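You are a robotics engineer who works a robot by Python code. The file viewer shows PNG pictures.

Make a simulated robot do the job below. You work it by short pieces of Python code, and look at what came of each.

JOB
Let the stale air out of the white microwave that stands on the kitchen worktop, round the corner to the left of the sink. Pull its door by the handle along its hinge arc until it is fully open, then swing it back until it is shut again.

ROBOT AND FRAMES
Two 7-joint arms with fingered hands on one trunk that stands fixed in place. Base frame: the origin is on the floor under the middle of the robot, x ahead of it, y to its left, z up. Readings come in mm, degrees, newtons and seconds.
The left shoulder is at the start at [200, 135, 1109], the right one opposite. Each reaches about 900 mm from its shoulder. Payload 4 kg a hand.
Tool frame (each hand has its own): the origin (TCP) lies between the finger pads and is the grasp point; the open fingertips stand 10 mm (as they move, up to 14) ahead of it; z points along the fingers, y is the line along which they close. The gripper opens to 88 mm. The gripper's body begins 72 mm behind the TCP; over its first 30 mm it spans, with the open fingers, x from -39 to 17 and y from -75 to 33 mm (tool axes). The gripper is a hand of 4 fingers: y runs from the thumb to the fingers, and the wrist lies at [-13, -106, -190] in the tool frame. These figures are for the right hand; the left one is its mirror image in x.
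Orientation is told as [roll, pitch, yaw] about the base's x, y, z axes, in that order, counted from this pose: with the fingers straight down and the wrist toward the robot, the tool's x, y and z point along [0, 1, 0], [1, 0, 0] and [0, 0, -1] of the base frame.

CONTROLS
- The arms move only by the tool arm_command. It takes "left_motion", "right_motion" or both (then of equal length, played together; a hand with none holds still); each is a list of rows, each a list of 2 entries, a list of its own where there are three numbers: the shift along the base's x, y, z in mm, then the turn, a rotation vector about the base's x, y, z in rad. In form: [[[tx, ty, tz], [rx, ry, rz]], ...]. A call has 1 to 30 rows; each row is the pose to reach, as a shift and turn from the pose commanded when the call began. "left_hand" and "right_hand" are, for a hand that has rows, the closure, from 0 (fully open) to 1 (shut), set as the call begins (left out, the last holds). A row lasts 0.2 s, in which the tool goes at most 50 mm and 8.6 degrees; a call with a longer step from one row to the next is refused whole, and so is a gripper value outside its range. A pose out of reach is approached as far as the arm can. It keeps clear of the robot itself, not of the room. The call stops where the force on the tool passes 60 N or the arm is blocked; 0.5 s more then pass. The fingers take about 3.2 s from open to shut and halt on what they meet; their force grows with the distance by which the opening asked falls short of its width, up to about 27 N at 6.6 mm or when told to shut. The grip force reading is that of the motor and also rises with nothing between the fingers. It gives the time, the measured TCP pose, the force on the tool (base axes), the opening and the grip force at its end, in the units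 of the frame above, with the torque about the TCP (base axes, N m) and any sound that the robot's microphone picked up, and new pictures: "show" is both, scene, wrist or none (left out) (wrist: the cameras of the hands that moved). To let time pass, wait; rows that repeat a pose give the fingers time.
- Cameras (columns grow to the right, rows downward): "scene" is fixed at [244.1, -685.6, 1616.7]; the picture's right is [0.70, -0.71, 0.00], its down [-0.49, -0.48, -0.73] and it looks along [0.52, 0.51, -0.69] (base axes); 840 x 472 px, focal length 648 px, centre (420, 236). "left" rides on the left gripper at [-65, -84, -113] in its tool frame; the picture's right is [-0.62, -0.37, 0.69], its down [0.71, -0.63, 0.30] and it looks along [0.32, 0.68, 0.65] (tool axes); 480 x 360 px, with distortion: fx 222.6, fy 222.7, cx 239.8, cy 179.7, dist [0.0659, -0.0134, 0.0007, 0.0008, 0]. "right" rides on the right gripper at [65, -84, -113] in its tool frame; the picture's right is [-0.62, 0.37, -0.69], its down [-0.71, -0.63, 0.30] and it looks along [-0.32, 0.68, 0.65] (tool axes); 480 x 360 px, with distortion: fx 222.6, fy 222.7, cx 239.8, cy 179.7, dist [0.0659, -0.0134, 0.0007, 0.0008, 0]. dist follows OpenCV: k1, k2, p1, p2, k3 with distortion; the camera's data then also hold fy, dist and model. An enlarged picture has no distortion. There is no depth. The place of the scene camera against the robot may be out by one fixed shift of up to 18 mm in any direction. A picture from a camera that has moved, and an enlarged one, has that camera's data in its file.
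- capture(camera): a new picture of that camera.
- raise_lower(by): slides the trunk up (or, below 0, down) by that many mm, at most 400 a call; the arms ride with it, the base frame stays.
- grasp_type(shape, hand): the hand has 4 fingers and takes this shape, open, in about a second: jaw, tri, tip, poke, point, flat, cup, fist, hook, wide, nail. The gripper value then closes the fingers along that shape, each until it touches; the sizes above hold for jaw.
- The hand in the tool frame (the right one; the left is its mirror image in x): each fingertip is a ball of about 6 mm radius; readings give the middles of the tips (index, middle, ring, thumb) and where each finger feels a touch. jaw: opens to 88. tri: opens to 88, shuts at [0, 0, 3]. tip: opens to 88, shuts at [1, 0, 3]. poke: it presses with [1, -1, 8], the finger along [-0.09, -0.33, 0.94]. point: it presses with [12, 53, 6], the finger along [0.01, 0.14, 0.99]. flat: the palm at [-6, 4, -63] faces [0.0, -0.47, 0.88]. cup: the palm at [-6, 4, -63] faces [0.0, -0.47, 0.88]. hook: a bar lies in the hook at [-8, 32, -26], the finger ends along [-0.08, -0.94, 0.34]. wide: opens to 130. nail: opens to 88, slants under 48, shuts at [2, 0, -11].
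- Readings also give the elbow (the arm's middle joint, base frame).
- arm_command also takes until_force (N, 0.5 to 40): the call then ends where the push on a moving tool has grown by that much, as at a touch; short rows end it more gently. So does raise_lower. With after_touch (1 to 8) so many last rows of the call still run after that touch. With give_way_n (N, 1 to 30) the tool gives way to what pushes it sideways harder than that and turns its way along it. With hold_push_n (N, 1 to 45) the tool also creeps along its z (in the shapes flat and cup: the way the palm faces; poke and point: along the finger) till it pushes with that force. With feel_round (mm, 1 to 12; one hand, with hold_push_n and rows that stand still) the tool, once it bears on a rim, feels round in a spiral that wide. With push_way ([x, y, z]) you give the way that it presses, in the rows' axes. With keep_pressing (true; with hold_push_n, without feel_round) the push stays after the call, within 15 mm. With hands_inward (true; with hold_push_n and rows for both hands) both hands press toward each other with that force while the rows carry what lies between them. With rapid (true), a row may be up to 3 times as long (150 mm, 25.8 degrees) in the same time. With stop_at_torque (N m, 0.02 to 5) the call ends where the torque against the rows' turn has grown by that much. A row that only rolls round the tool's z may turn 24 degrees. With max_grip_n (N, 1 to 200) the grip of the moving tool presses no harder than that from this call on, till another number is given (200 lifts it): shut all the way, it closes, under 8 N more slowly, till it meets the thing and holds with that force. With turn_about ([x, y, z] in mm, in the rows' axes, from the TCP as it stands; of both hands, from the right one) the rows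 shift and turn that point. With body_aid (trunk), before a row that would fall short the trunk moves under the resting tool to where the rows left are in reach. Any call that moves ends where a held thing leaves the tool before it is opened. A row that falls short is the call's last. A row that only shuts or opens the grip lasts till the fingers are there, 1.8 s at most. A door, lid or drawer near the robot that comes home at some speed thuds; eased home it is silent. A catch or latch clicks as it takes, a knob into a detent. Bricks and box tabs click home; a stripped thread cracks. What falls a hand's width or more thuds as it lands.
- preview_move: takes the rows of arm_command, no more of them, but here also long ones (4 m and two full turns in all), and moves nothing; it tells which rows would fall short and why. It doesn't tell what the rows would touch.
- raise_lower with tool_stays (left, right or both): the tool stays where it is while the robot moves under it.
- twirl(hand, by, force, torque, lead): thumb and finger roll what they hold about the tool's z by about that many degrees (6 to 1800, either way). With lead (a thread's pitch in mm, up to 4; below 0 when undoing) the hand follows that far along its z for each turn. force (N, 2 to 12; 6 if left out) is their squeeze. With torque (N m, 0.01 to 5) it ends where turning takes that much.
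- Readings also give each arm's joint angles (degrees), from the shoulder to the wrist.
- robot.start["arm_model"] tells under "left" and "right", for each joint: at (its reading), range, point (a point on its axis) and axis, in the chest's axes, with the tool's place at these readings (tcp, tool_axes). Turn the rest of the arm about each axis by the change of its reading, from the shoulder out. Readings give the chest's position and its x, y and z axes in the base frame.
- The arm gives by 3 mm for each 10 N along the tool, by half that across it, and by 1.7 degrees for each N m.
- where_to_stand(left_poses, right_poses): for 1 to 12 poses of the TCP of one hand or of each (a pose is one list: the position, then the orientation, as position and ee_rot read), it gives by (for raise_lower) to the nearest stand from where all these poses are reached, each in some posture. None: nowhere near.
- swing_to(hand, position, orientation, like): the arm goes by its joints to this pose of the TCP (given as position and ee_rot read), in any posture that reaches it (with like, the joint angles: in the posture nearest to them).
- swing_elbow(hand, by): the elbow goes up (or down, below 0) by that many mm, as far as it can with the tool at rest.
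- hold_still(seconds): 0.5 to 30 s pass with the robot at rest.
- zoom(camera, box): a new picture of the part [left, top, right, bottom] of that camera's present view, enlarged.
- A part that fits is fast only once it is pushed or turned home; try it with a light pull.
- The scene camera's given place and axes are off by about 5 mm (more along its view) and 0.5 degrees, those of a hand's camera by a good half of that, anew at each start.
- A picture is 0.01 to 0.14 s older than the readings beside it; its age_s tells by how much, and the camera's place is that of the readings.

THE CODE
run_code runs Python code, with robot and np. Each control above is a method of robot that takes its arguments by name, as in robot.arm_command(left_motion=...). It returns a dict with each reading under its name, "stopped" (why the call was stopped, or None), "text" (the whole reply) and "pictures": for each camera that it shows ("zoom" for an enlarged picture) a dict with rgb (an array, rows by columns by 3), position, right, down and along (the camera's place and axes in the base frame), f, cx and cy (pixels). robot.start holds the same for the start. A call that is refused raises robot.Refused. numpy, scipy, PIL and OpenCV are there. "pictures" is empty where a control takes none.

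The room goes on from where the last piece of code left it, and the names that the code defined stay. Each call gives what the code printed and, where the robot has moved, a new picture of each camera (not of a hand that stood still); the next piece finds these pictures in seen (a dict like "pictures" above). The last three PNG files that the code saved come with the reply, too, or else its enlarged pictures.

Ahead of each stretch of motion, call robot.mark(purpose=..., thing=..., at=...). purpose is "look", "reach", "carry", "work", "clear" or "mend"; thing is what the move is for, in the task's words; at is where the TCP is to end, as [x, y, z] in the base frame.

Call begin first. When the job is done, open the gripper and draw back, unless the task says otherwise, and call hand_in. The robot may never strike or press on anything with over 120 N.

Request:
begin()

```text
The code runs in /workdir/runs/start0.
time: 0.0
left_position: [618.3, -18.8, 1206.8]
left_ee_rot: [0.0, 0.2, 0.0]
left_force: [-0.6, -0.1, 0.9]
left_torque: [-0.04, -0.01, 0.03]
left_grip_width: 87.9
left_gripper_force: 0.1
left_shape: jaw
left_fingertips: [[-4.7, 49.0, 2.7], [9.1, 49.7, 3.1], [23.6, 49.5, 0.0], [0.6, -50.2, 0.3]]
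left_joint angles: [-21.5, -1.3, 2.6, 111.1, -23.4, 38.1, 38.5]
left_elbow: [228.5, 125.7, 1471.0]
right_position: [347.1, -418.4, 1166.5]
right_ee_rot: [0.0, 0.0, 0.0]
right_force: [-1.2, 0.2, 0.1]
right_torque: [-0.01, -0.01, -0.04]
right_grip_width: 87.8
right_gripper_force: 0.1
right_shape: jaw
right_fingertips: [[4.3, 48.4, 1.5], [-9.4, 50.1, 3.6], [-23.2, 50.0, -0.9], [0.3, -51.0, 0.5]]
right_joint angles: [68.2, -6.7, -12.9, 123.8, 40.2, 62.8, -100.1]
right_elbow: [189.6, -130.5, 1470.3]
trunk travel left (down, up): [-564.0, 206.0]
chest position: [201.1, -0.1, 1108.9]
chest axes: [[1.0, 0.0, -0.001], [0.0, 1.0, 0.0002], [0.001, -0.0002, 1.0]]
at 0 s; pictures: scene, right, left
```

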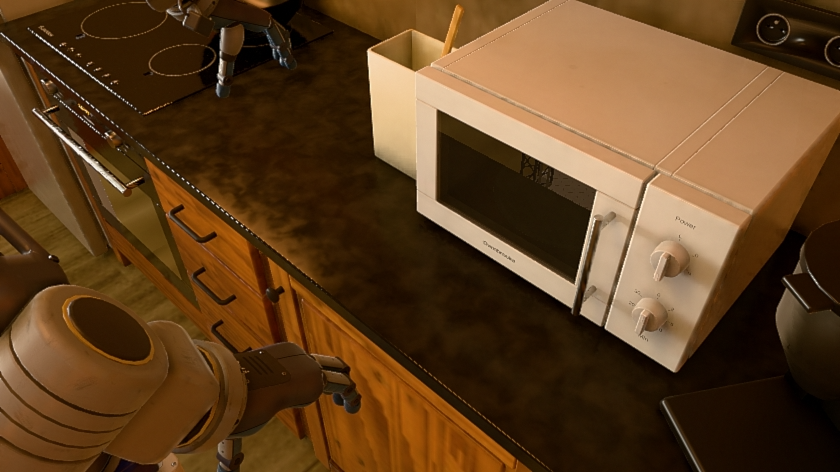

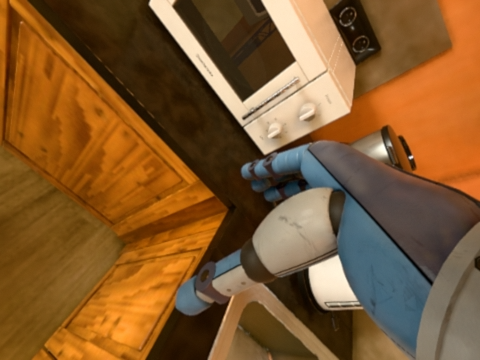

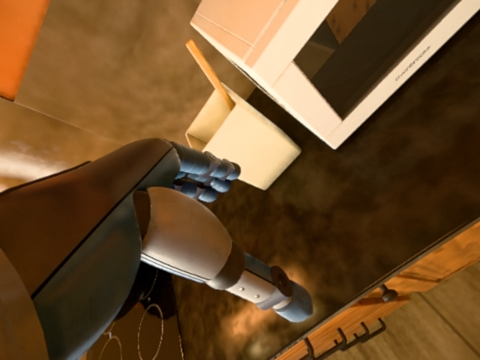

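```python
import json
from PIL import Image
s=robot.start
print(s.keys())
for k,v in s['pictures'].items():
    print(k,{a:(b if a!='rgb' else b.shape) for a,b in v.items()})
print(json.dumps(s['arm_model'],default=str))
P0=s['pictures']
Z={}
Z['a']=robot.zoom(camera='scene',box=[540,160,720,340])['pictures']['zoom']
Z['b']=robot.zoom(camera='scene',box=[350,0,550,240])['pictures']['zoom']
Z['c']=robot.zoom(camera='right',box=[210,40,360,165])['pictures']['zoom']
for k,v in Z.items():
    print(k,{a:(b if a!='rgb' else b.shape) for a,b in v.items()})
    Image.fromarray(v['rgb']).save(k+'.png')
```

```text
dict_keys(['stopped', 'text', 'time', 'left_position', 'left_ee_rot', 'left_force', 'left_torque', 'left_grip_width', 'left_gripper_force', 'left_shape', 'left_fingertips', 'left_joint angles', 'left_elbow', 'right_position', 'right_ee_rot', 'right_force', 'right_torque', 'right_grip_width', 'right_gripper_force', 'right_shape', 'right_fingertips', 'right_joint angles', 'right_elbow', 'trunk travel left (down, up)', 'chest position', 'chest axes', 'pictures', 'arm_model'])
scene {'position': array([ 244.1, -685.6, 1616.7]), 'right': array([ 0.6999, -0.7142,  0.    ]), 'down': array([-0.4906, -0.4808, -0.7268]), 'along': array([ 0.5191,  0.5087, -0.6869]), 'f': 648.4, 'cx': 420.0, 'cy': 236.0, 'age_s': 0.033, 'rgb': (472, 840, 3)}
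right {'position': array([ 263.8, -351. , 1280. ]), 'right': array([ 0.3684, -0.62  ,  0.6928]), 'down': array([-0.6304, -0.7142, -0.3041]), 'along': array([ 0.6832, -0.3246, -0.654 ]), 'f': 222.6, 'cx': 239.8, 'cy': 179.7, 'fy': 222.7, 'dist': array([ 0.0659, -0.0134,  0.0007,  0.0008,  0.    ]), 'model': 'radial', 'age_s': 0.036, 'rgb': (360, 480, 3)}
left {'position': array([ 533.6,  -81.1, 1319.6]), 'right': array([-0.3678, -0.619 , -0.6939]), 'down': array([-0.6298,  0.7149, -0.3039]), 'along': array([ 0.6842,  0.3252, -0.6528]), 'f': 222.6, 'cx': 239.8, 'cy': 179.7, 'fy': 222.7, 'dist': array([ 0.0659, -0.0134,  0.0007,  0.0008,  0.    ]), 'model': 'radial', 'age_s': 0.021, 'rgb': (360, 480, 3)}
{"left": {"at": [-21.47, -1.34, 2.62, 111.05, -23.36, 38.13, 38.46], "range": [[-124.0, 124.0], [-84.0, 118.0], [-147.0, 147.0], [2.0, 147.0], [-164.0, 164.0], [-115.0, 115.0], [-172.0, 172.0]], "point": [[-1.0, 135.2, -149.5], [-1.1, 135.3, 0.4], [-3.6, 136.2, 108.5], [24.4, 123.3, 361.6], [123.7, 78.9, 362.1], [310.6, -4.6, 289.0], [352.8, -4.6, 233.1]], "axis": [[-0.001, 0.0002, 1.0], [0.3661, 0.9306, 0.0002], [0.0228, -0.0088, -0.9997], [0.4083, 0.9128, 0.0013], [-0.8598, 0.3841, 0.3364], [0.4964, 0.7831, 0.3746], [-0.6025, 0.0002, 0.7981]], "slides": [false, false, false, false, false, false, false], "tcp": [416.7, -17.2, 99.3], "tool_axes": [[0.0, 1.0, -0.0003], [1.0, 0.0, 0.0009], [0.0009, -0.0003, -1.0]]}, "right": {"at": [68.19, -6.65, -12.9, 123.79, 40.15, 62.81, -100.08], "range": [[-124.0, 124.0], [-84.0, 118.0], [-147.0, 147.0], [2.0, 147.0], [-164.0, 164.0], [-115.0, 115.0], [-172.0, 172.0]], "point": [[-1.0, -134.8, -149.5], [-1.1, -134.7, 0.5], [-5.9, -123.1, 107.9], [-11.4, -132.2, 362.7], [5.9, -238.7, 348.7], [38.7, -429.1, 249.1], [80.9, -429.1, 193.2]],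 "axis": [[0.001, -0.0002, -1.0], [0.9284, 0.3715, 0.0009], [-0.044, 0.1078, 0.9932], [0.9873, 0.1563, 0.0268], [0.1511, -0.8759, -0.4583], [0.7857, -0.1749, 0.5933], [0.6026, -0.0002, -0.798]], "slides": [false, false, false, false, false, false, false], "tcp": [144.8, -416.5, 59.4], "tool_axes": [[0.0, 1.0, -0.0002], [1.0, 0.0, 0.001], [0.001, -0.0002, -1.0]]}}
a {'position': array([ 244.1, -685.6, 1616.7]), 'right': array([ 0.6999, -0.7142,  0.    ]), 'down': array([-0.4906, -0.4808, -0.7268]), 'along': array([ 0.5191,  0.5087, -0.6869]), 'f': 1700.3, 'cx': -130.7, 'cy': 199.3, 'age_s': 0.033, 'rgb': (472, 840, 3)}
b {'position': array([ 244.1, -685.6, 1616.7]), 'right': array([ 0.6999, -0.7142,  0.    ]), 'down': array([-0.4906, -0.4808, -0.7268]), 'along': array([ 0.5191,  0.5087, -0.6869]), 'f': 1275.2, 'cx': 361.0, 'cy': 464.1, 'age_s': 0.033, 'rgb': (472, 840, 3)}
c {'position': array([ 263.8, -351. , 1280. ]), 'right': array([ 0.3684, -0.62  ,  0.6928]), 'down': array([-0.6304, -0.7142, -0.3041]), 'along': array([ 0.6832, -0.3246, -0.654 ]), 'f': 653.4, 'cx': 110.5, 'cy': 400.8, 'age_s': 0.036, 'rgb': (358, 480, 3)}
at 0 s; pictures: a.png, b.png, c.png
```

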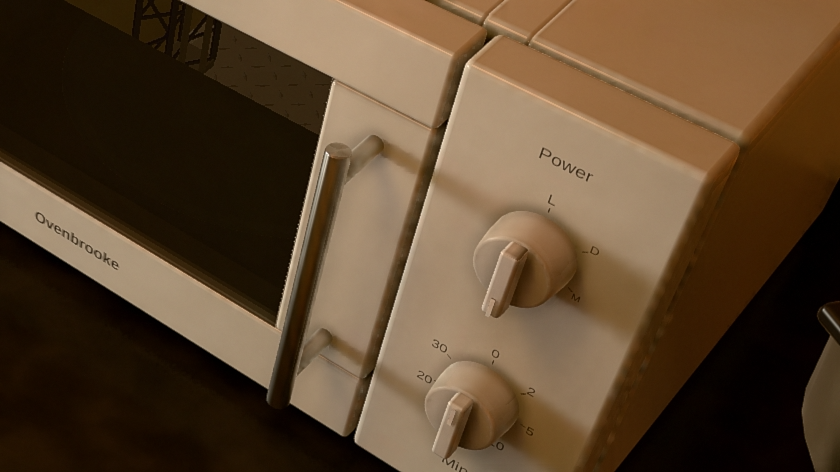

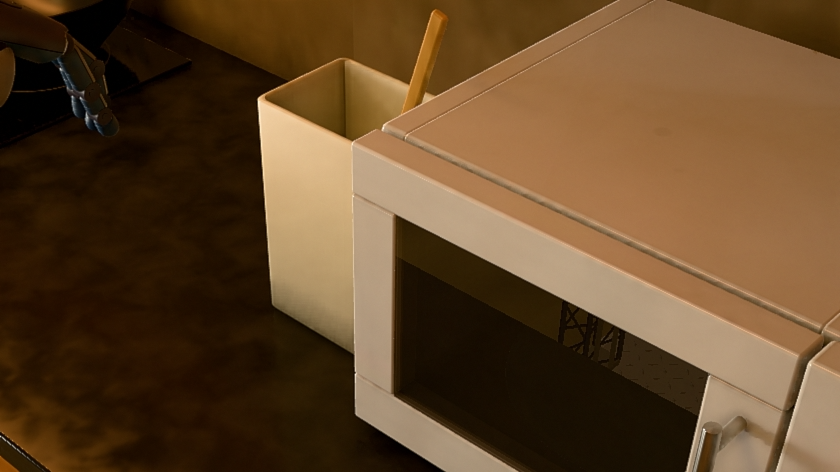

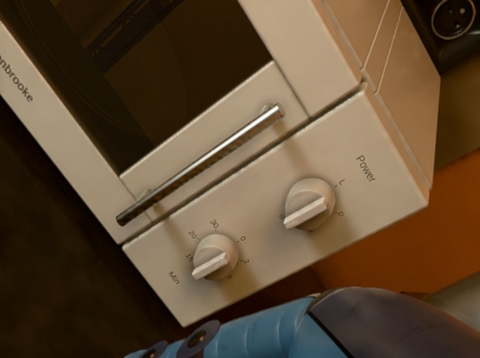

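```python
import cv2
Z['d']=robot.zoom(camera='left',box=[170,0,410,180])['pictures']['zoom']
Z['e']=robot.zoom(camera='right',box=[130,0,370,180])['pictures']['zoom']
Z['f']=robot.zoom(camera='scene',box=[400,40,760,380])['pictures']['zoom']
for k in 'def':
    v=Z[k]
    print(k,{a:(b if a!='rgb' else b.shape) for a,b in v.items()})
    im=Image.fromarray(v['rgb'])
    im=im.resize((im.width*2,im.height*2),Image.LANCZOS)
    im.save(k+'.png')
def ray(p,u,v):
    if 'dist' in p and p.get('dist') is not None:
        K=np.array([[p['f'],0,p['cx']],[0,p.get('fy',p['f']),p['cy']],[0,0,1.]])
        x,y=cv2.undistortPoints(np.array([[[u,v]]],float),K,np.array(p['dist']))[0,0]
    else:
        x=(u-p['cx'])/p['f'];y=(v-p['cy'])/p['f']
    d=np.array(p['right'])*x+np.array(p['down'])*y+np.array(p['along'])
    return np.array(p['position'],float),d/np.linalg.norm(d)
def tri(*obs):
    A=np.zeros((3,3));b=np.zeros(3);rs=[ray(*o) for o in obs]
    for o,d in rs:
        M=np.eye(3)-np.outer(d,d);A+=M;b+=M@o
    X=np.linalg.solve(A,b)
    return X.round(1),[round(float(np.linalg.norm(np.cross(X-o,d))),1) for o,d in rs]
def proj(p,X):
    X=np.array(X,float)-p['position']
    c=np.array([X@p['right'],X@p['down'],X@p['along']])
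    if p.get('dist') is not None:
        K=np.array([[p['f'],0,p['cx']],[0,p.get('fy',p['f']),p['cy']],[0,0,1.]])
        return cv2.projectPoints(c[None],np.zeros(3),np.zeros(3),K,np.array(p['dist']))[0][0,0]
    return np.array([p['cx']+p['f']*c[0]/c[2],p['cy']+p['f']*c[1]/c[2]])
def onplane(p,u,v,ax,val):
    o,d=ray(p,u,v);return (o+d*(val-o[ax])/d[ax]).round(1)
print('handle top',tri((Z['a'],338,151),(Z['c'],281,109)))
print('handle bot',tri((Z['a'],277,402),(Z['c'],119,220)))
print('post top base',tri((Z['a'],375,145),(Z['c'],267,108)))
print('post bot base',tri((Z['a'],323,338),(Z['c'],148,193)))
print('door br',tri((Z['a'],345,436),(Z['c'],118,244)))
print('door tr',tri((Z['a'],453,57),(Z['c'],360,83)))
print('win tr',tri((Z['a'],333,80),(Z['c'],274,60)))
print('win br',tri((Z['a'],277,327),(Z['c'],119,177)))
```

```text
d {'position': array([ 533.6,  -81.1, 1319.6]), 'right': array([-0.3678, -0.619 , -0.6939]), 'down': array([-0.6298,  0.7149, -0.3039]), 'along': array([ 0.6842,  0.3252, -0.6528]), 'f': 456.6, 'cx': 142.2, 'cy': 356.5, 'age_s': 0.021, 'rgb': (358, 480, 3)}
e {'position': array([ 263.8, -351. , 1280. ]), 'right': array([ 0.3684, -0.62  ,  0.6928]), 'down': array([-0.6304, -0.7142, -0.3041]), 'along': array([ 0.6832, -0.3246, -0.654 ]), 'f': 453.1, 'cx': 220.5, 'cy': 354.5, 'age_s': 0.036, 'rgb': (358, 480, 3)}
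f {'position': array([ 244.1, -685.6, 1616.7]), 'right': array([ 0.6999, -0.7142,  0.    ]), 'down': array([-0.4906, -0.4808, -0.7268]), 'along': array([ 0.5191,  0.5087, -0.6869]), 'f': 900.1, 'cx': 256.9, 'cy': 272.1, 'age_s': 0.033, 'rgb': (472, 840, 3)}
handle top (array([ 798.7, -436.3, 1108.9]), [1.2, 1.2])
handle bot (array([ 803.8, -435.9,  928.3]), [0.5, 0.5])
post top base (array([ 838.5, -435.5, 1087. ]), [1.4, 1.4])
post bot base (array([ 839.3, -436. ,  950.3]), [0.6, 0.6])
door br (array([ 844.2, -461.4,  884.2]), [0.8, 0.8])
door tr (array([ 834.5, -460.4, 1156.6]), [1.9, 1.9])
win tr (array([ 837. , -407.8, 1111.6]), [1.6, 1.6])
win br (array([ 843.8, -407.6,  932.9]), [0.1, 0.1])
at 0 s; pictures: d.png, e.png, f.png
```

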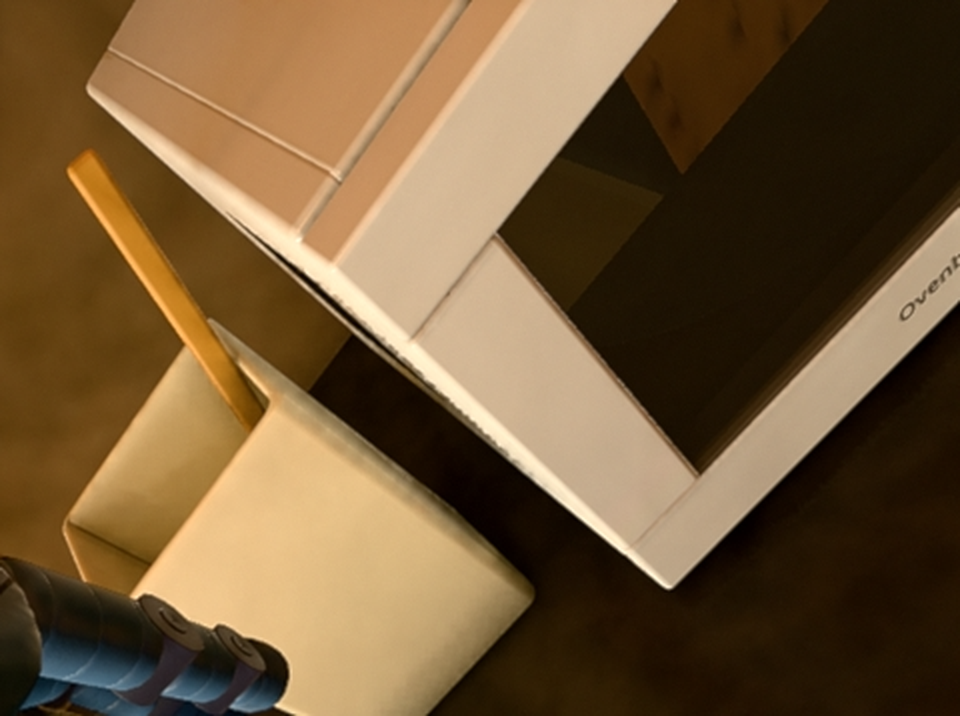

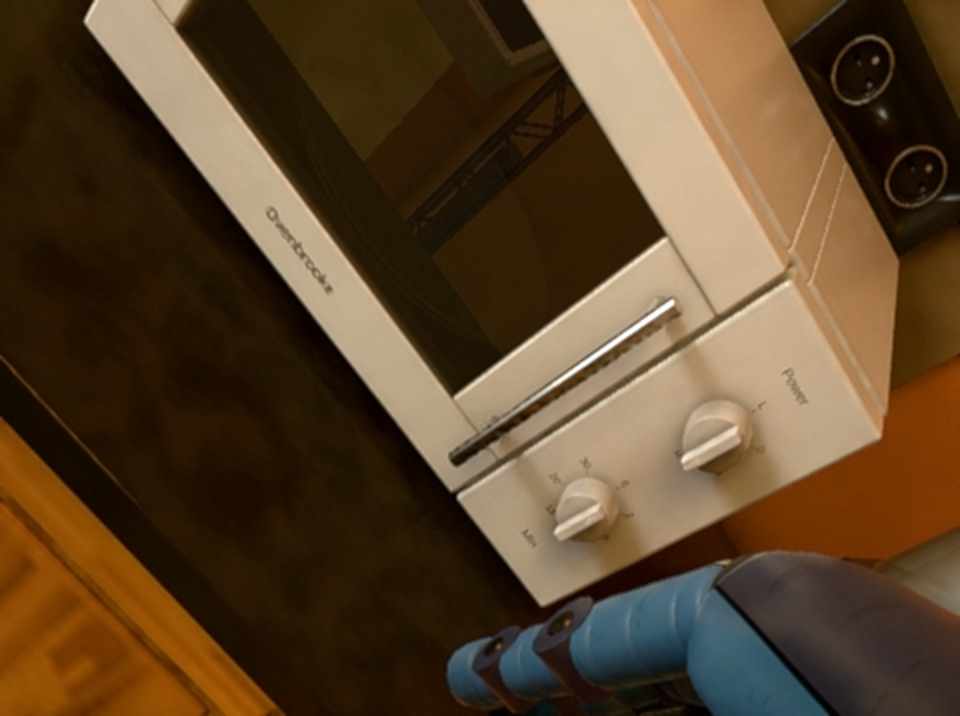

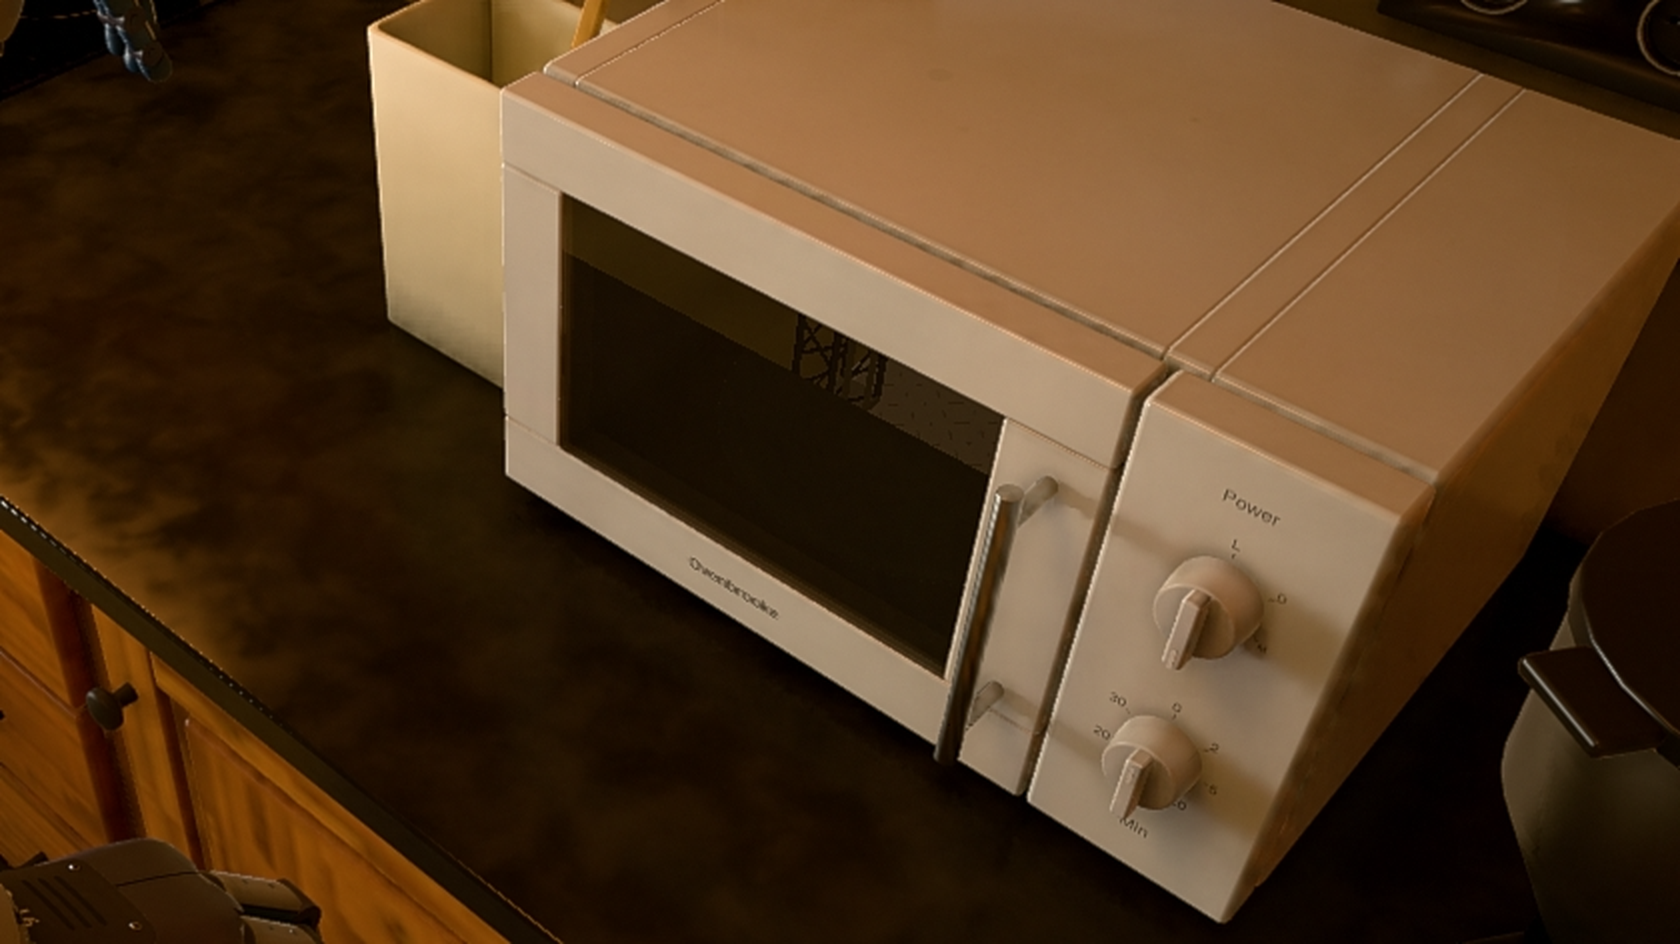

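```python
f,d,e,a,c,b=[Z[k] for k in 'fdeacb']
def h(p,u,v): return (p,u/2-.25,v/2-.25)
print('door tl front',tri(h(f,502,92),h(d,335,265)))
print('door bl front',tri(h(f,507,473),h(d,670,588),h(e,85,20)), tri(h(d,670,588),h(e,85,20)))
print('win tl',tri(h(f,562,191),h(d,497,233)))
print('win bl',tri(h(f,559,446),h(d,698,476),h(e,175,27)),tri(h(d,698,476),h(e,175,27)))
print('door tl back',tri(h(f,540,71),h(d,302,242)))
print('panel br',tri(h(f,1225,922),h(e,542,605)))
print('panel tr',tri(h(f,1402,517),h(e,880,437)))
print('knob1',tri(h(f,1172,667),h(e,685,466)),'knob2',tri(h(f,1118,818),h(e,556,536)))
for z in (865,870,875):
    print(z,'box bottom fl',onplane(*h(f,389,318),2,z),'fr',onplane(*h(d,533,598),2,z), onplane(P0['left'],266,190,2,z))
    print(' edge',onplane(P0['scene'],150,152,2,z),onplane(P0['scene'],550,468,2,z),onplane(P0['left'],479,218,2,z),onplane(P0['left'],275,355,2,z),onplane(P0['right'],234,206,2,z),onplane(P0['right'],70,30,2,z))
print('box top fl',tri((P0['scene'],368,50),(P0['left'],186,170)))
```

```text
door tl front (array([ 833.2,  -99.7, 1152. ]), [0.8, 0.8])
door bl front (array([830.9, -97.1, 890.9]), [5.2, 4.3, 4.2]) (array([820.5, -97.4, 899.3]), [0.6, 0.6])
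win tl (array([ 832.1, -143.4, 1110.9]), [1.0, 1.0])
win bl (array([ 830.4, -141.2,  939.1]), [4.5, 3.7, 4.0]) (array([ 820.9, -140.6,  945.9]), [0.4, 0.4])
door tl back (array([ 861.5,  -99.4, 1152.5]), [0.6, 0.6])
panel br (array([ 845.6, -576.9,  885.7]), [1.6, 1.6])
panel tr (array([ 837.5, -574.3, 1156.3]), [0.5, 0.5])
knob1 (array([ 806.2, -522.2, 1059.3]), [0.7, 0.7]) knob2 (array([ 809.6, -522.1,  953.5]), [0.4, 0.4])
865 box bottom fl [916.   95.9 865. ] fr [909.5 -43.4 865. ] [905.3  92.3 865. ]
 edge [613.4 415.7 865. ] [ 628.2 -532.   865. ] [ 600.9 -141.8  865. ] [602.5 274.6 865. ] [ 615.1 -581.2  865. ] [616.8 -98.8 865. ]
870 box bottom fl [911.5  90.7 870. ] fr [905.4 -43.8 870. ] [901.2  90.4 870. ]
 edge [611.  408.3 870. ] [ 625.7 -533.   870. ] [ 600.2 -141.2  870. ] [601.8 270.7 870. ] [ 610.9 -578.4  870. ] [ 612.5 -101.8  870. ]
875 box bottom fl [907.1  85.5 875. ] fr [901.3 -44.2 875. ] [897.1  88.5 875. ]
 edge [608.5 401.  875. ] [ 623.1 -534.1  875. ] [ 599.4 -140.5  875. ] [601.  266.7 875. ] [ 606.6 -575.7  875. ] [ 608.3 -104.9  875. ]
box top fl (array([ 970.3,  160. , 1051.8]), [9.1, 9.1])
at 0 s; pictures: none, as the robot has not moved
```

```python
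from scipy.optimize import least_squares
from scipy.spatial.transform import Rotation as Rot
# model in microwave frame: origin door front left edge; u along front to the right (-y), n outward (-x)
names=['X','Y','psi','zb','zt','W','wl','wr','wzb','wzt','hu','hn','hzb','hzt','pzb','pzt','Wp','th']
x0=dict(X=828,Y=-98,psi=0,zb=892,zt=1155,W=362,wl=43,wr=308,wzb=938,wzt=1112,hu=337,hn=38,hzb=930,hzt=1110,pzb=952,pzt=1088,Wp=476,th=28)
OBS=[('s',(a,338,151),('hu','hn','hzt')),('r',(c,281,109),('hu','hn','hzt')),
('s',(a,277,401),('hu','hn','hzb')),('r',(c,120,219),('hu','hn','hzb')),
('s',(a,374,145),('hu',0,'pzt')),('s',(a,322,338),('hu',0,'pzb')),
('s',(a,345,436),('W',0,'zb')),('r',(c,118,244),('W',0,'zb')),
('s',(a,453,57),('W',0,'zt')),('r',(c,360,83),('W',0,'zt')),
('s',(a,333,80),('wr',0,'wzt')),('r',(c,274,60),('wr',0,'wzt')),
('s',(a,277,327),('wr',0,'wzb')),('r',(c,119,177),('wr',0,'wzb')),
('s',h(f,502,92),(0,0,'zt')),('l',h(d,335,265),(0,0,'zt')),
('s',h(f,507,473),(0,0,'zb')),('l',h(d,670,588),(0,0,'zb')),('r',h(e,85,20),(0,0,'zb')),
('s',h(f,562,191),('wl',0,'wzt')),('l',h(d,497,233),('wl',0,'wzt')),
('s',h(f,559,446),('wl',0,'wzb')),('l',h(d,698,476),('wl',0,'wzb')),('r',h(e,175,27),('wl',0,'wzb')),
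('s',h(f,540,71),(0,'-th','zt')),('l',h(d,302,242),(0,'-th','zt')),
('s',h(f,1225,922),('Wp',0,'zb')),('r',h(e,542,605),('Wp',0,'zb')),
('s',h(f,1402,517),('Wp',0,'zt')),('r',h(e,880,437),('Wp',0,'zt'))]
def pt(m,spec):
    g=lambda k: (k if not isinstance(k,str) else (-m[k[1:]] if k[0]=='-' else m[k]))
    u,n,z=[g(k) for k in spec];ps=np.radians(m['psi'])
    U=np.array([np.sin(ps),-np.cos(ps),0]);N=np.array([-np.cos(ps),-np.sin(ps),0])
    return np.array([m['X'],m['Y'],z])+u*U+n*N
def corr(p,e6):
    R=Rot.from_rotvec(np.radians(e6[3:])).as_matrix();q=dict(p)
    q['position']=p['position']+e6[:3]
    for k in('right','down','along'):q[k]=R@p[k]
    return q
def fit(OBS,cams='srl'):
    n=len(names)
    def res(x):
        m=dict(zip(names,x));E={k:x[n+6*i:n+6*i+6] for i,k in enumerate(cams)};r=[]
        for k,(p,u,v),spec in OBS:
            r+=list((proj(corr(p,E[k]),pt(m,spec))-[u,v])/(p['f']*0.0016))
        for k in cams:
            r+=list(E[k][:3]/(9 if k=='s' else 2))+list(E[k][3:]/(.4 if k=='s' else .25))
        return np.array(r)
    S=least_squares(res,np.r_[[x0[k] for k in names],np.zeros(6*len(cams))])
    sd=np.sqrt(np.diag(np.linalg.inv(S.jac.T@S.jac)))
    m=dict(zip(names,S.x));print({k:(round(v,1),round(s_,1)) for (k,v),s_ in zip(m.items(),sd)})
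    E={k:S.x[n+6*i:n+6*i+6] for i,k in enumerate(cams)}
    print({k:v.round(2) for k,v in E.items()},'cost',S.cost,np.abs(S.fun).max())
    return m,E
np.set_printoptions(suppress=True,precision=2,legacy='1.25')
m,E=fit(OBS)
print('handle',pt(m,('hu','hn',1020)),'hinge front',pt(m,(0,0,1020)))
SC=corr(P0['scene'],E['s']);LC=corr(P0['left'],E['l']);RC=corr(P0['right'],E['r'])
for z in (875,880,885):
    print(z,'box bottom fl',onplane(SC,375,154,2,z),onplane(LC,266,190,2,z),'fr',onplane(LC,301,150,2,z))
    print(' edge',onplane(SC,150,152,2,z),onplane(SC,550,468,2,z),onplane(LC,479,218,2,z),onplane(LC,275,355,2,z),onplane(RC,234,206,2,z),onplane(RC,70,30,2,z))
```

```text
{'X': (818.2, 4.5), 'Y': (-99.2, 2.1), 'psi': (0.5, 0.3), 'zb': (902.7, 4.4), 'zt': (1161.5, 2.3), 'W': (357.2, 3.1), 'wl': (42.4, 0.6), 'wr': (305.6, 2.7), 'wzb': (949.2, 4.0), 'wzt': (1119.4, 2.6), 'hu': (332.6, 2.9), 'hn': (38.5, 1.9), 'hzb': (945.8, 4.3), 'hzt': (1116.5, 2.8), 'pzb': (961.1, 4.4), 'pzt': (1094.8, 3.3), 'Wp': (469.1, 4.1), 'th': (27.4, 1.3)}
{'s': array([-5.48,  5.26,  3.07,  0.39,  0.36, -0.09]), 'r': array([ 0.13, -0.25,  0.04, -0.05, -0.13,  0.08]), 'l': array([ 0.14, -0.01, -0.19, -0.27, -0.03, -0.01])} cost 8.7175420194986 1.186181283255776
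handle [ 782.49 -432.18 1020.  ] hinge front [ 818.2   -99.24 1020.  ]
875 box bottom fl [902.9  99.9 875. ] [896.9  86.1 875. ] fr [903.7 -49.2 875. ]
 edge [604.1 423.1 875. ] [ 614.1 -523.9  875. ] [ 599.8 -142.6  875. ] [601.2 263.3 875. ] [ 608.9 -576.4  875. ] [ 609.6 -104.6  875. ]
880 box bottom fl [898.4  94.7 880. ] [892.8  84.2 880. ] fr [899.6 -49.6 880. ]
 edge [601.7 415.7 880. ] [ 611.6 -525.   880. ] [ 599.1 -141.9  880. ] [600.4 259.4 880. ] [ 604.6 -573.6  880. ] [ 605.3 -107.7  880. ]
885 box bottom fl [894.   89.5 885. ] [888.7  82.3 885. ] fr [895.4 -49.9 885. ]
 edge [599.2 408.3 885. ] [ 609.1 -526.   885. ] [ 598.3 -141.2  885. ] [599.6 255.5 885. ] [ 600.4 -570.8  885. ] [ 601.  -110.7  885. ]
at 0 s; pictures: none, as the robot has not moved
```

```python
AM=s['arm_model']
R0=np.array([[0,1,0],[1,0,0],[0,0,-1.]]).T
def rpy2R(r): return Rot.from_euler('xyz',r,degrees=True).as_matrix()@R0
def R2rpy(R): return Rot.from_matrix(R@R0.T).as_euler('xyz',degrees=True)
CH=np.array(s['chest position'])
def fk(hand,q,dz=0):
    A=AM[hand];R=np.eye(3);t=np.zeros(3);pts=[]
    for i in range(7):
        p=np.array(A['point'][i]);ax=np.array(A['axis'][i]);ax/=np.linalg.norm(ax)
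        pts.append(R@p+t+CH+[0,0,dz])
        Ri=Rot.from_rotvec(ax*np.radians(q[i]-A['at'][i])).as_matrix()
        t=R@(p-Ri@p)+t;R=R@Ri
    return R@np.array(A['tcp'])+t+CH+[0,0,dz],R@np.array(A['tool_axes']).T,np.array(pts)
def ik(hand,p,R,q0,dz=0,w=0.02):
    rg=np.array(AM[hand]['range']);mid=rg.mean(1);hw=(rg[:,1]-rg[:,0])/2
    def r(q):
        P,Q,_=fk(hand,q,dz)
        return np.r_[P-p,300*Rot.from_matrix(Q@R.T).as_rotvec(),w*(q-q0),1.0*((q-mid)/hw)**3]
    S=least_squares(r,np.clip(q0,rg[:,0]+1,rg[:,1]-1),bounds=(rg[:,0],rg[:,1]),max_nfev=60)
    return S.x,np.linalg.norm(S.fun[:6])
def gripR(phi,xup,pitch=0):
    ph=np.radians(phi);pi_=np.radians(pitch)
    z=np.array([np.cos(ph)*np.cos(pi_),np.sin(ph)*np.cos(pi_),-np.sin(pi_)])
    y=np.array([-np.sin(ph),np.cos(ph),0])*(-1 if xup else 1)
    return np.c_[np.cross(y,z),y,z]
HG=np.array([828,-102,0.]);HD=np.array([782,-432,1040.])
def arc(th,HG=HG,HD=HD): return HG+Rot.from_euler('z',-th,degrees=True).apply(HD-HG)
import time
for hand,xup,phi0,pitch in [('left',False,-30,0),('left',False,-40,0),('left',False,-30,25),('left',True,0,0),('left',True,20,0),('left',True,10,30)]:
    print(hand,xup,phi0,pitch)
    q=np.array(AM[hand]['at']);p0,Ra,_=fk(hand,q);Rb=gripR(phi0,xup,pitch);rv=Rot.from_matrix(Rb@Ra.T).as_rotvec()
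    print('  turn',np.degrees(np.linalg.norm(rv)))
    for t in np.linspace(0,1,7)[1:]:
        q,er=ik(hand,p0+(HD-p0)*t,Rot.from_rotvec(rv*t).as_matrix()@Ra,q)
    for th in range(0,121,20):
        q,er=ik(hand,arc(th),gripR(phi0-th,xup,pitch),q);pts=fk(hand,q)[2]
        print('  ',th,q.round(0),round(er,1),'elbow',pts[3].round(0),'wrist',pts[5].round(0))
```

```text
left False -30 0
  turn 104.44114227022219
   0 [ -56.   93.   80.    2. -164.   65.  172.] 59.2 elbow [ 371. -183. 1086.] wrist [ 571. -435. 1076.]
   20 [ -62.   93.   80.    2. -164.   63.  172.] 146.5 elbow [ 339. -198. 1084.] wrist [ 514. -468. 1072.]
   40 [ -66.   94.   81.    2. -164.   60.  172.] 281.9 elbow [ 315. -207. 1080.] wrist [ 471. -488. 1064.]
   60 [ -27.  115.   88.    2. -138.  -72.  135.] 341.7 elbow [475. -44. 955.] wrist [ 746. -152.  821.]
   80 [  -8.  107.   62.    2. -144. -100.  160.] 330.6 elbow [533.  57. 989.] wrist [844.  38. 908.]
   100 [  54.   60.   49.  127. -126.  -56.  115.] 0.0 elbow [ 415.  381. 1266.] wrist [ 552.  214. 1027.]
   120 [  43.   62.   37.   97. -144.  -91.  131.] 0.0 elbow [ 456.  346. 1255.] wrist [ 677.  289. 1027.]
left False -40 0
  turn 100.25416837129173
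   0 [ -54.   93.   81.    2. -164.   56.  172.] 64.0 elbow [ 380. -178. 1086.] wrist [ 587. -424. 1075.]
   20 [ -59.   93.   81.    2. -164.   50.  172.] 168.1 elbow [ 354. -192. 1083.] wrist [ 542. -453. 1068.]
   40 [ -49.  114.  145.    2. -138.  -49.   85.] 273.6 elbow [ 409. -136.  990.] wrist [ 606. -340.  839.]
   60 [ -23.  109.   87.    2. -156.  -77.  152.] 316.6 elbow [500. -30. 991.] wrist [ 790. -124.  888.]
   80 [  -9.  105.   65.    2. -151. -105.  163.] 302.8 elbow [ 536.   51. 1004.] wrist [849.  27. 933.]
   100 [  49.   62.   49.  121. -136.  -62.  124.] 0.0 elbow [ 435.  367. 1259.] wrist [ 588.  204. 1027.]
   120 [  39.   64.   38.   91. -150.  -97.  134.] 0.0 elbow [ 475.  331. 1241.] wrist [ 707.  267. 1027.]
left False -30 25
  turn 86.12840632807008
   0 [-60.  81. -20.  20. -53.  61. 165.] 0.0 elbow [ 393. -171. 1129.] wrist [ 575. -435. 1109.]
   20 [-97.  72. -68.  88. -22.   5. 168.] 0.0 elbow [ 192. -214. 1206.] wrist [ 477. -329. 1109.]
   40 [-108.   66.  -72.  122.   -9.  -35.  145.] 0.0 elbow [ 129. -193. 1245.] wrist [ 420. -195. 1109.]
   60 [-98.  53. -69. 144. -21. -74. 126.] 0.0 elbow [ 193. -164. 1313.] wrist [ 413.  -50. 1109.]
   80 [ -63.   45.  -62.  147.  -60. -100.  100.] 5.5 elbow [ 349.  -87. 1354.] wrist [ 463.   88. 1109.]
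   100 [ -31.   44.  -52.  131.  -97. -106.   86.] 0.0 elbow [ 442.   22. 1354.] wrist [ 544.  205. 1109.]
   120 [  -9.   50.  -38.  101. -119. -112.   88.] 0.0 elbow [ 494.  112. 1320.] wrist [ 666.  283. 1109.]
left True 0 0
  turn 119.98015861755344
   0 [ -55.   64.  -10.   67. -159.   41.   84.] 0.0 elbow [ 401. -140. 1232.] wrist [ 592. -326. 1053.]
   20 [ -95.   98.  -84.   99. -164.   62.  172.] 25.1 elbow [ 207. -223. 1056.] wrist [ 527. -234. 1026.]
   40 [ -97.   97.  -79.  120. -164.  102.  172.] 35.1 elbow [ 194. -223. 1058.] wrist [ 497. -123. 1016.]
   60 [-102.   98.  -77.  133. -164.  115.  172.] 105.8 elbow [ 164. -220. 1049.] wrist [ 452.  -80. 1018.]
   80 [-112.  109.  -71.  142. -151.  115.  172.] 248.9 elbow [ 108. -190.  979.] wrist [397. -49. 986.]
   100 [-123.  118.  -56.  147. -129.  115.  172.] 387.8 elbow [  60. -141.  922.] wrist [350.  -2. 936.]
   120 [-120.  118.  -55.  147. -128.  115.  172.] 535.8 elbow [  70. -146.  921.] wrist [353.   6. 933.]
left True 20 0
  turn 109.19404564645257
   0 [ -61.   73.  -16.   49. -113.   42.   49.] 0.0 elbow [ 378. -172. 1182.] wrist [ 567. -397. 1053.]
   20 [ -62.   52.   -7.   95. -156.   58.   83.] 0.0 elbow [ 350. -134. 1301.] wrist [ 482. -290. 1053.]
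   40 [-109.   95.  -79.  124. -164.   73.  172.] 21.5 elbow [ 121. -216. 1070.] wrist [ 435. -162. 1029.]
   60 [-102.   94.  -74.  141. -164.  115.  172.] 33.9 elbow [ 163. -223. 1072.] wrist [ 424.  -41. 1025.]
   80 [-107.   98.  -74.  147. -164.  115.  172.] 172.2 elbow [ 130. -216. 1051.] wrist [ 393.  -31. 1027.]
   100 [-113.  118.  -57.  147. -131.  115.  172.] 315.4 elbow [ 106. -161.  922.] wrist [371.  21. 939.]
   120 [ -74.  118.  -84.  115. -143.  115.  172.] 456.9 elbow [ 323. -159.  937.] wrist [587.  25. 957.]
left True 10 30
  turn 96.8651353134018
   0 [-51.  61.  -1.  54. -92.  17.  30.] 0.0 elbow [ 412. -123. 1251.] wrist [ 608. -355. 1146.]
   20 [ -20.   52.   46.   93. -149.   30.   50.] 0.0 elbow [ 472.    5. 1310.] wrist [ 535. -265. 1146.]
   40 [   6.   60.   72.  118. -160.   27.   35.] 0.0 elbow [ 518.  136. 1283.] wrist [ 497. -154. 1146.]
   60 [  29.   65.   82.  132. -154.    6.   10.] 0.0 elbow [ 504.  263. 1259.] wrist [ 499.  -38. 1146.]
   80 [  46.   55.   74.  132. -153.  -33.   -6.] 0.0 elbow [ 434.  326. 1310.] wrist [ 540.   71. 1146.]
   100 [  47.   48.   59.  117. -163.  -72.  -17.] 0.0 elbow [ 414.  321. 1335.] wrist [ 617.  159. 1146.]
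   120 [  17.   44.   12.   92. -164. -107.  -50.] 0.0 elbow [ 466.  208. 1344.] wrist [ 719.  215. 1146.]
at 0 s; pictures: none, as the robot has not moved
```

```python
pL=np.array(s['left_position']);RL=rpy2R(s['left_ee_rot'])
def rows_from(p0,Ra,poses):
    return [[[float(v) for v in (p-p0)],[float(v) for v in Rot.from_matrix(R@Ra.T).as_rotvec()]] for p,R in poses]
def path(phi0,xup,pitch,dz=0,k=1.0,thmax=120):
    Rg=gripR(phi0,xup,pitch);o=np.array([0,0,-dz])
    poses=[(HD+o-70*Rg[:,2],Rg),(HD+o,Rg)]
    ths=list(range(10,thmax+1,10))
    for th in ths+ths[::-1][1:]+[0]:
        poses.append((arc(th)+o,gripR(phi0-k*th,xup,pitch)))
    return poses
t0=time.time()
r=robot.preview_move(left_motion=rows_from(pL,RL,path(10,True,0)))
print(r['text'],r.keys(),time.time()-t0)
for cfg in [(10,True,30),(20,True,15),(-30,False,0),(-30,False,25)]:
    r=robot.preview_move(left_motion=rows_from(pL,RL,path(*cfg)))
    print(cfg,r['text'])
```

```text
left hand would fall short: row 4, 5, 6, 7, 8, 9, 10, 11, 12, 17, 18, 19, 20, 21, 22, 23, 24, 25 (row 4: the arm would meet the other arm; short by 33.0 mm and 7.0 degrees; another posture of the arm reaches the last pose; with body_aid the robot looks for a place from which the rows are in reach)
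left fingertips at the last pose, as now bent (base frame): [[792.0, -479.0, 1036.0], [793.0, -479.0, 1050.0], [790.0, -480.0, 1064.0], [774.0, -381.0, 1041.0]] dict_keys(['stopped', 'text', 'left hand would fall short', 'left fingertips at the last pose, as now bent (base frame)', 'pictures']) 7.081330299377441
(10, True, 30) left hand would fall short: row 12, 17 (row 12: joint 4 at its end (1 is at the shoulder); short by 49.0 mm and 299.0 degrees; another posture of the arm reaches the last pose; with body_aid the robot looks for a place from which the rows are in reach)
left fingertips at the last pose, as now bent (base frame): [[789.0, -479.0, 1035.0], [797.0, -479.0, 1047.0], [801.0, -478.0, 1061.0], [774.0, -381.0, 1040.0]]
(20, True, 15) left hand would fall short: row 5, 6, 7, 8, 9, 10, 11, 13, 16 (row 5: joint 5 at its end (1 is at the shoulder); short by 10.0 mm and 2.0 degrees; another posture of the arm reaches the last pose; with body_aid the robot looks for a place from which the rows are in reach)
left fingertips at the last pose, as now bent (base frame): [[799.0, -477.0, 1035.0], [803.0, -476.0, 1049.0], [804.0, -476.0, 1063.0], [766.0, -383.0, 1040.0]]
(-30, False, 0) left hand would fall short: row 1, 2, 3, 4, 5, 6, 7, 8, 9, 10, 11, 12, 13, 19 (row 1: joint 5, 7 at its end (1 is at the shoulder); short by 86.0 mm and 21.0 degrees; another posture of the arm reaches the last pose; with body_aid the robot looks for a place from which the rows are in reach)
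left fingertips at the last pose, as now bent (base frame): [[808.0, -389.0, 1046.0], [809.0, -389.0, 1032.0], [806.0, -387.0, 1018.0], [758.0, -475.0, 1041.0]]
(-30, False, 25) left hand would fall short: row 9, 10, 11, 18, 19, 20 (row 9: joint 4 at its end (1 is at the shoulder); short by 36.0 mm and 6.0 degrees; another posture of the arm reaches the last pose; with body_aid the robot looks for a place from which the rows are in reach)
left fingertips at the last pose, as now bent (base frame): [[809.0, -390.0, 1044.0], [806.0, -387.0, 1031.0], [798.0, -382.0, 1020.0], [758.0, -475.0, 1040.0]]
at 0 s; pictures: scene
```

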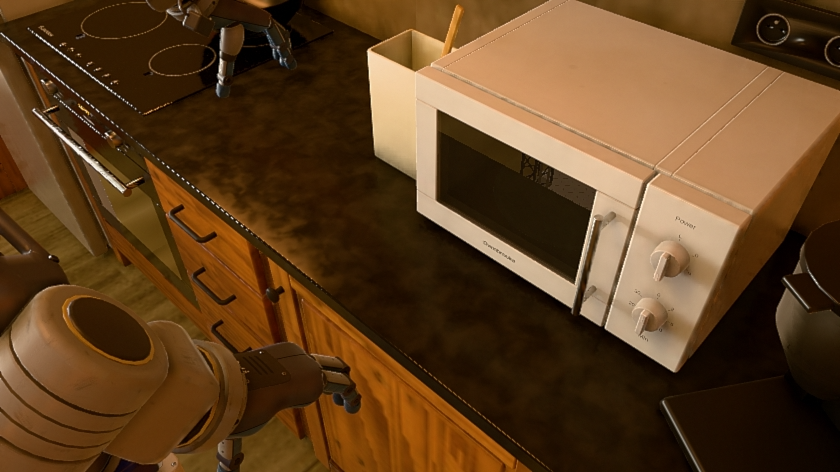

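```python
def pv(cfg,**kw):
    t0=time.time()
    r=robot.preview_move(left_motion=rows_from(pL,RL,path(*cfg,**kw)))
    print(cfg,kw,r['text'].split('\n')[0][:190],round(time.time()-t0,1))
for cfg in [(0,True,30),(0,True,20),(0,True,0),(-10,True,20),(0,True,0,-150),(0,True,20,-100),(0,True,20,100),(-35,False,20,-150),(-35,False,0,-200)]:
    pv(cfg)
```

```text
(0, True, 30) {} left hand would fall short: row 11, 18 (row 11: joint 4 at its end (1 is at the shoulder); short by 50.0 mm and 300.0 degrees; another posture of the arm reaches the last pose; with body_aid 8.2
(0, True, 20) {} left hand would fall short: row 11, 14, 18 (row 11: joint 4 at its end (1 is at the shoulder); short by 51.0 mm and 307.0 degrees; another posture of the arm reaches the last pose; with body 5.5
(0, True, 0) {} left hand would fall short: row 3, 4, 5, 6, 7, 8, 9, 10, 11, 14, 18, 19, 20, 21, 22, 23, 24, 25, 26 (row 3: the arm would meet the other arm; short by 39.0 mm and 8.0 degrees; another postur 5.9
(-10, True, 20) {} left hand would fall short: row 10, 14, 15, 19 (row 10: joint 4 at its end (1 is at the shoulder); short by 50.0 mm and 299.0 degrees; another posture of the arm reaches the last pose; with  5.6
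(0, True, 0, -150) {} left hand would fall short: row 3, 4, 5, 6, 11, 14, 18 (row 3: joint 5 at its end (1 is at the shoulder); short by 16.0 mm and 3.0 degrees; another posture of the arm reaches the last pose;  4.5
(0, True, 20, -100) {} left hand would fall short: row 11, 14, 15, 18 (row 11: joint 4 at its end (1 is at the shoulder); short by 50.0 mm and 300.0 degrees; another posture of the arm reaches the last pose; with  5.5
(0, True, 20, 100) {} left hand would fall short: row 3, 4, 5, 6, 7, 8, 9, 11, 18 (row 3: joint 5 at its end (1 is at the shoulder); short by 39.0 mm and 7.0 degrees; another posture of the arm reaches the last p 5.3
(-35, False, 20, -150) {} every row is in reach 2.0
(-35, False, 0, -200) {} left hand would fall short: row 1, 2, 3, 4, 5 (row 1: joint 5, 7 at its end (1 is at the shoulder); short by 15.0 mm and 4.0 degrees; another posture of the arm reaches the last pose; with b 1.4
at 0 s; pictures: scene
```

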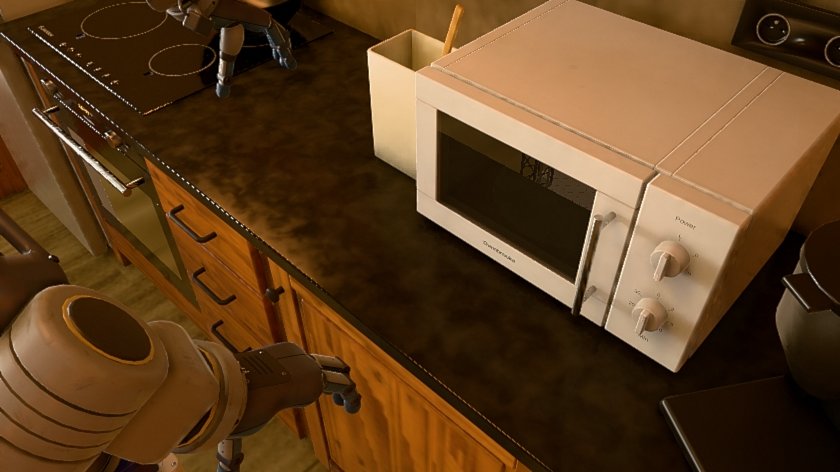

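```python
def rows_from(p0,Ra,poses):
    out=[];prev=np.zeros(3)
    for p,R in poses:
        v=Rot.from_matrix(R@Ra.T).as_rotvec();n=np.linalg.norm(v)
        if n>1e-6:
            v2=v/n*(n-2*np.pi)
            if np.linalg.norm(v2-prev)<np.linalg.norm(v-prev): v=v2
        prev=v;out.append([[float(x) for x in (p-p0)],[float(x) for x in v]])
    return out
for cfg in [(0,True,30),(0,True,20),(0,True,10),(-10,True,10),(-15,True,0),(10,True,20),(0,True,10,-100),(0,True,0,-250),(-10,True,0,-150),(-20,False,20,-150),(-25,False,30,-100)]:
    pv(cfg)
```

```text
(0, True, 30) {} every row is in reach 0.8
(0, True, 20) {} left hand would fall short: row 14 (row 14: joint 5, 6 at its end (1 is at the shoulder); short by 10.0 mm and 2.0 degrees; another posture of the arm reaches the last pose; with body_aid th 1.5
(0, True, 10) {} left hand would fall short: row 3, 4, 5, 6, 7, 8, 9, 10, 11, 12, 13, 14 (row 3: joint 5 at its end (1 is at the shoulder); short by 37.0 mm and 8.0 degrees; another posture of the arm reache 1.2
(-10, True, 10) {} left hand would fall short: row 1, 2, 3, 4, 5, 6, 7, 8, 9, 10, 11, 14, 15 (row 1: joint 5 at its end (1 is at the shoulder); short by 36.0 mm and 10.0 degrees; another posture of the arm rea 1.3
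(-15, True, 0) {} left hand would fall short: row 1, 2, 3, 4, 5, 6, 7, 8, 9, 10, 11, 12, 13, 14, 15, 16, 17, 18, 19, 20, 21, 22, 23, 24, 25, 26 (row 1: joint 5 at its end (1 is at the shoulder); short by 86.0 1.4
(10, True, 20) {} every row is in reach 0.4
(0, True, 10, -100) {} left hand would fall short: row 14, 15 (row 14: joint 5, 6 at its end (1 is at the shoulder); short by 34.0 mm and 8.0 degrees; another posture of the arm reaches the last pose; with body_ai 1.6
(0, True, 0, -250) {} left hand would fall short: row 14 (row 14: joint 5, 6 at its end (1 is at the shoulder); short by 17.0 mm and 3.0 degrees; another posture of the arm reaches the last pose; with body_aid th 1.5
(-10, True, 0, -150) {} left hand would fall short: row 1, 2, 3, 14, 15, 26 (row 1: joint 5 at its end (1 is at the shoulder); short by 8.0 mm and 3.0 degrees; another posture of the arm reaches the last pose; with 1.0
(-20, False, 20, -150) {} left hand would fall short: row 2, 10, 18, 19, 26 (row 2: the arm is stretched; short by 59.0 mm and 0.0 degrees; no clear posture reaches the last pose from here; with body_aid the robot lo 2.5
(-25, False, 30, -100) {} left hand would fall short: row 2, 4, 5, 6, 7, 8, 9, 10, 11, 12, 13, 14, 15, 16, 17, 18, 19, 20, 21, 22, 23, 24, 26 (row 2: the arm is stretched; short by 44.0 mm and 0.0 degrees; no clear p 7.1
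at 0 s; pictures: scene
```

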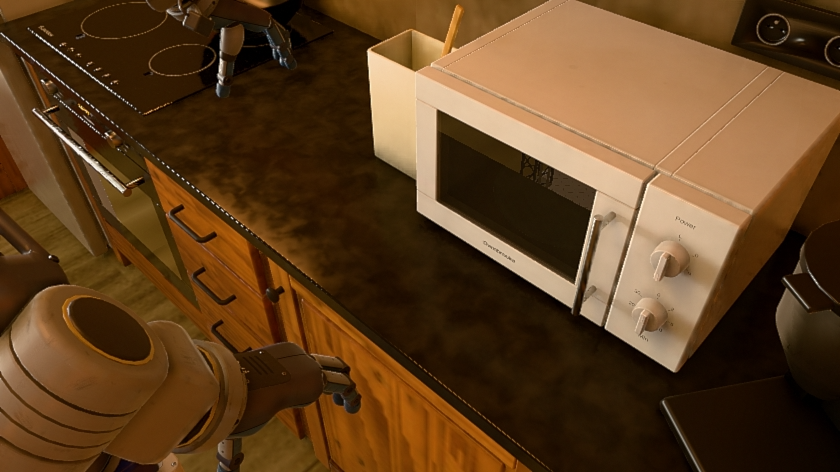

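```python
for cfg in [(5,True,22),(8,True,22),(5,True,25),(10,True,25),(8,True,18)]:
    pv(cfg)
PHI,PIT=7,23
Rg=gripR(PHI,True,PIT)
pre=HD-65*Rg[:,2]
def ease(n,a=0.25):
    t=np.linspace(0,1,2001);v=np.clip(np.minimum(t,1-t)/a,0,1);c=np.cumsum(v);c/=c[-1]
    return np.interp(np.arange(1,n+1)/n,t,c)
rv=Rot.from_matrix(Rg@RL.T).as_rotvec()
c1=pL+np.array([10,-150,-15]);c2=pre-70*Rg[:,2]+[0,25,0]
app=[]
for t in ease(20):
    p=(1-t)**3*pL+3*(1-t)**2*t*c1+3*(1-t)*t*t*c2+t**3*pre
    app.append((p,Rot.from_rotvec(rv*t).as_matrix()@RL))
rows=rows_from(pL,RL,app)
A_=np.array([[[0,0,0],[0,0,0]]]+rows);print(np.linalg.norm(np.diff(A_[:,0],axis=0),axis=1).max(),np.degrees(np.linalg.norm(np.diff(A_[:,1],axis=0),axis=1)).max())
q=np.array(AM['left']['at'])
for p,R in app[1::2]:
    q,er=ik('left',p,R,q);pts=fk('left',q)[2]
    print(p.round(),q.round(),round(er,1),pts[3].round(),pts[5].round(),(p+R@[-65,-84,-113]).round())
G=HD+10*Rg[:,2]
full=app[3::4]+[(arc(th,HD=G),gripR(PHI-th,True,PIT)) for th in list(range(0,121,10))+list(range(110,-1,-10))]
print(robot.preview_move(left_motion=rows)['text'])
print(robot.preview_move(left_motion=rows_from(pL,RL,full))['text'])
```

```text
(5, True, 22) {} every row is in reach 0.6
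(8, True, 22) {} every row is in reach 0.6
(5, True, 25) {} every row is in reach 0.6
(10, True, 25) {} every row is in reach 0.6
(8, True, 18) {} every row is in reach 0.5
38.097516436428464 6.853091889200533
[ 619.  -31. 1205.] [-23.  -0.   4. 111. -27.  38.  41.] 0.0 [ 230.  120. 1470.] [ 510.  -20. 1393.] [ 531.  -96. 1315.]
[ 622.  -70. 1199.] [-27.   2.   7. 110. -38.  36.  48.] 0.0 [ 243.  109. 1468.] [ 502.  -61. 1380.] [ 520. -133. 1298.]
[ 629. -137. 1185.] [-34.   8.   8. 108. -55.  37.  58.] 0.0 [ 270.   80. 1460.] [ 491. -128. 1353.] [ 508. -192. 1264.]
[ 638. -209. 1164.] [-42.  17.   8. 103. -71.  39.  64.] 0.0 [ 300.   36. 1443.] [ 484. -196. 1317.] [ 501. -251. 1223.]
[ 650. -279. 1141.] [-49.  26.   8.  96. -82.  40.  65.] 0.0 [ 324.  -13. 1416.] [ 483. -257. 1278.] [ 502. -303. 1179.]
[ 665. -342. 1117.] [-53.  36.   6.  88. -92.  39.  62.] 0.0 [ 342.  -58. 1381.] [ 488. -307. 1238.] [ 511. -344. 1136.]
[ 683. -393. 1094.] [ -55.   44.    4.   79. -100.   36.   57.] 0.0 [ 355.  -93. 1344.] [ 501. -342. 1201.] [ 530. -371. 1098.]
[ 703. -426. 1076.] [ -56.   50.    2.   73. -109.   30.   54.] 0.0 [ 366. -114. 1314.] [ 520. -357. 1171.] [ 556. -379. 1068.]
[ 718. -437. 1068.] [ -55.   52.    0.   71. -118.   27.   55.] 0.0 [ 374. -119. 1300.] [ 535. -357. 1155.] [ 576. -375. 1054.]
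[ 723. -439. 1065.] [ -55.   53.    0.   71. -121.   26.   56.] 0.0 [ 378. -119. 1297.] [ 541. -355. 1151.] [ 584. -372. 1050.]
every row is in reach
left fingertips at the last pose, as now bent (base frame): [[728.0, -487.0, 1061.0], [734.0, -487.0, 1073.0], [737.0, -487.0, 1087.0], [717.0, -388.0, 1066.0]]
every row is in reach
left fingertips at the last pose, as now bent (base frame): [[796.0, -478.0, 1031.0], [803.0, -478.0, 1044.0], [806.0, -478.0, 1058.0], [786.0, -380.0, 1036.0]]
at 0 s; pictures: scene
```

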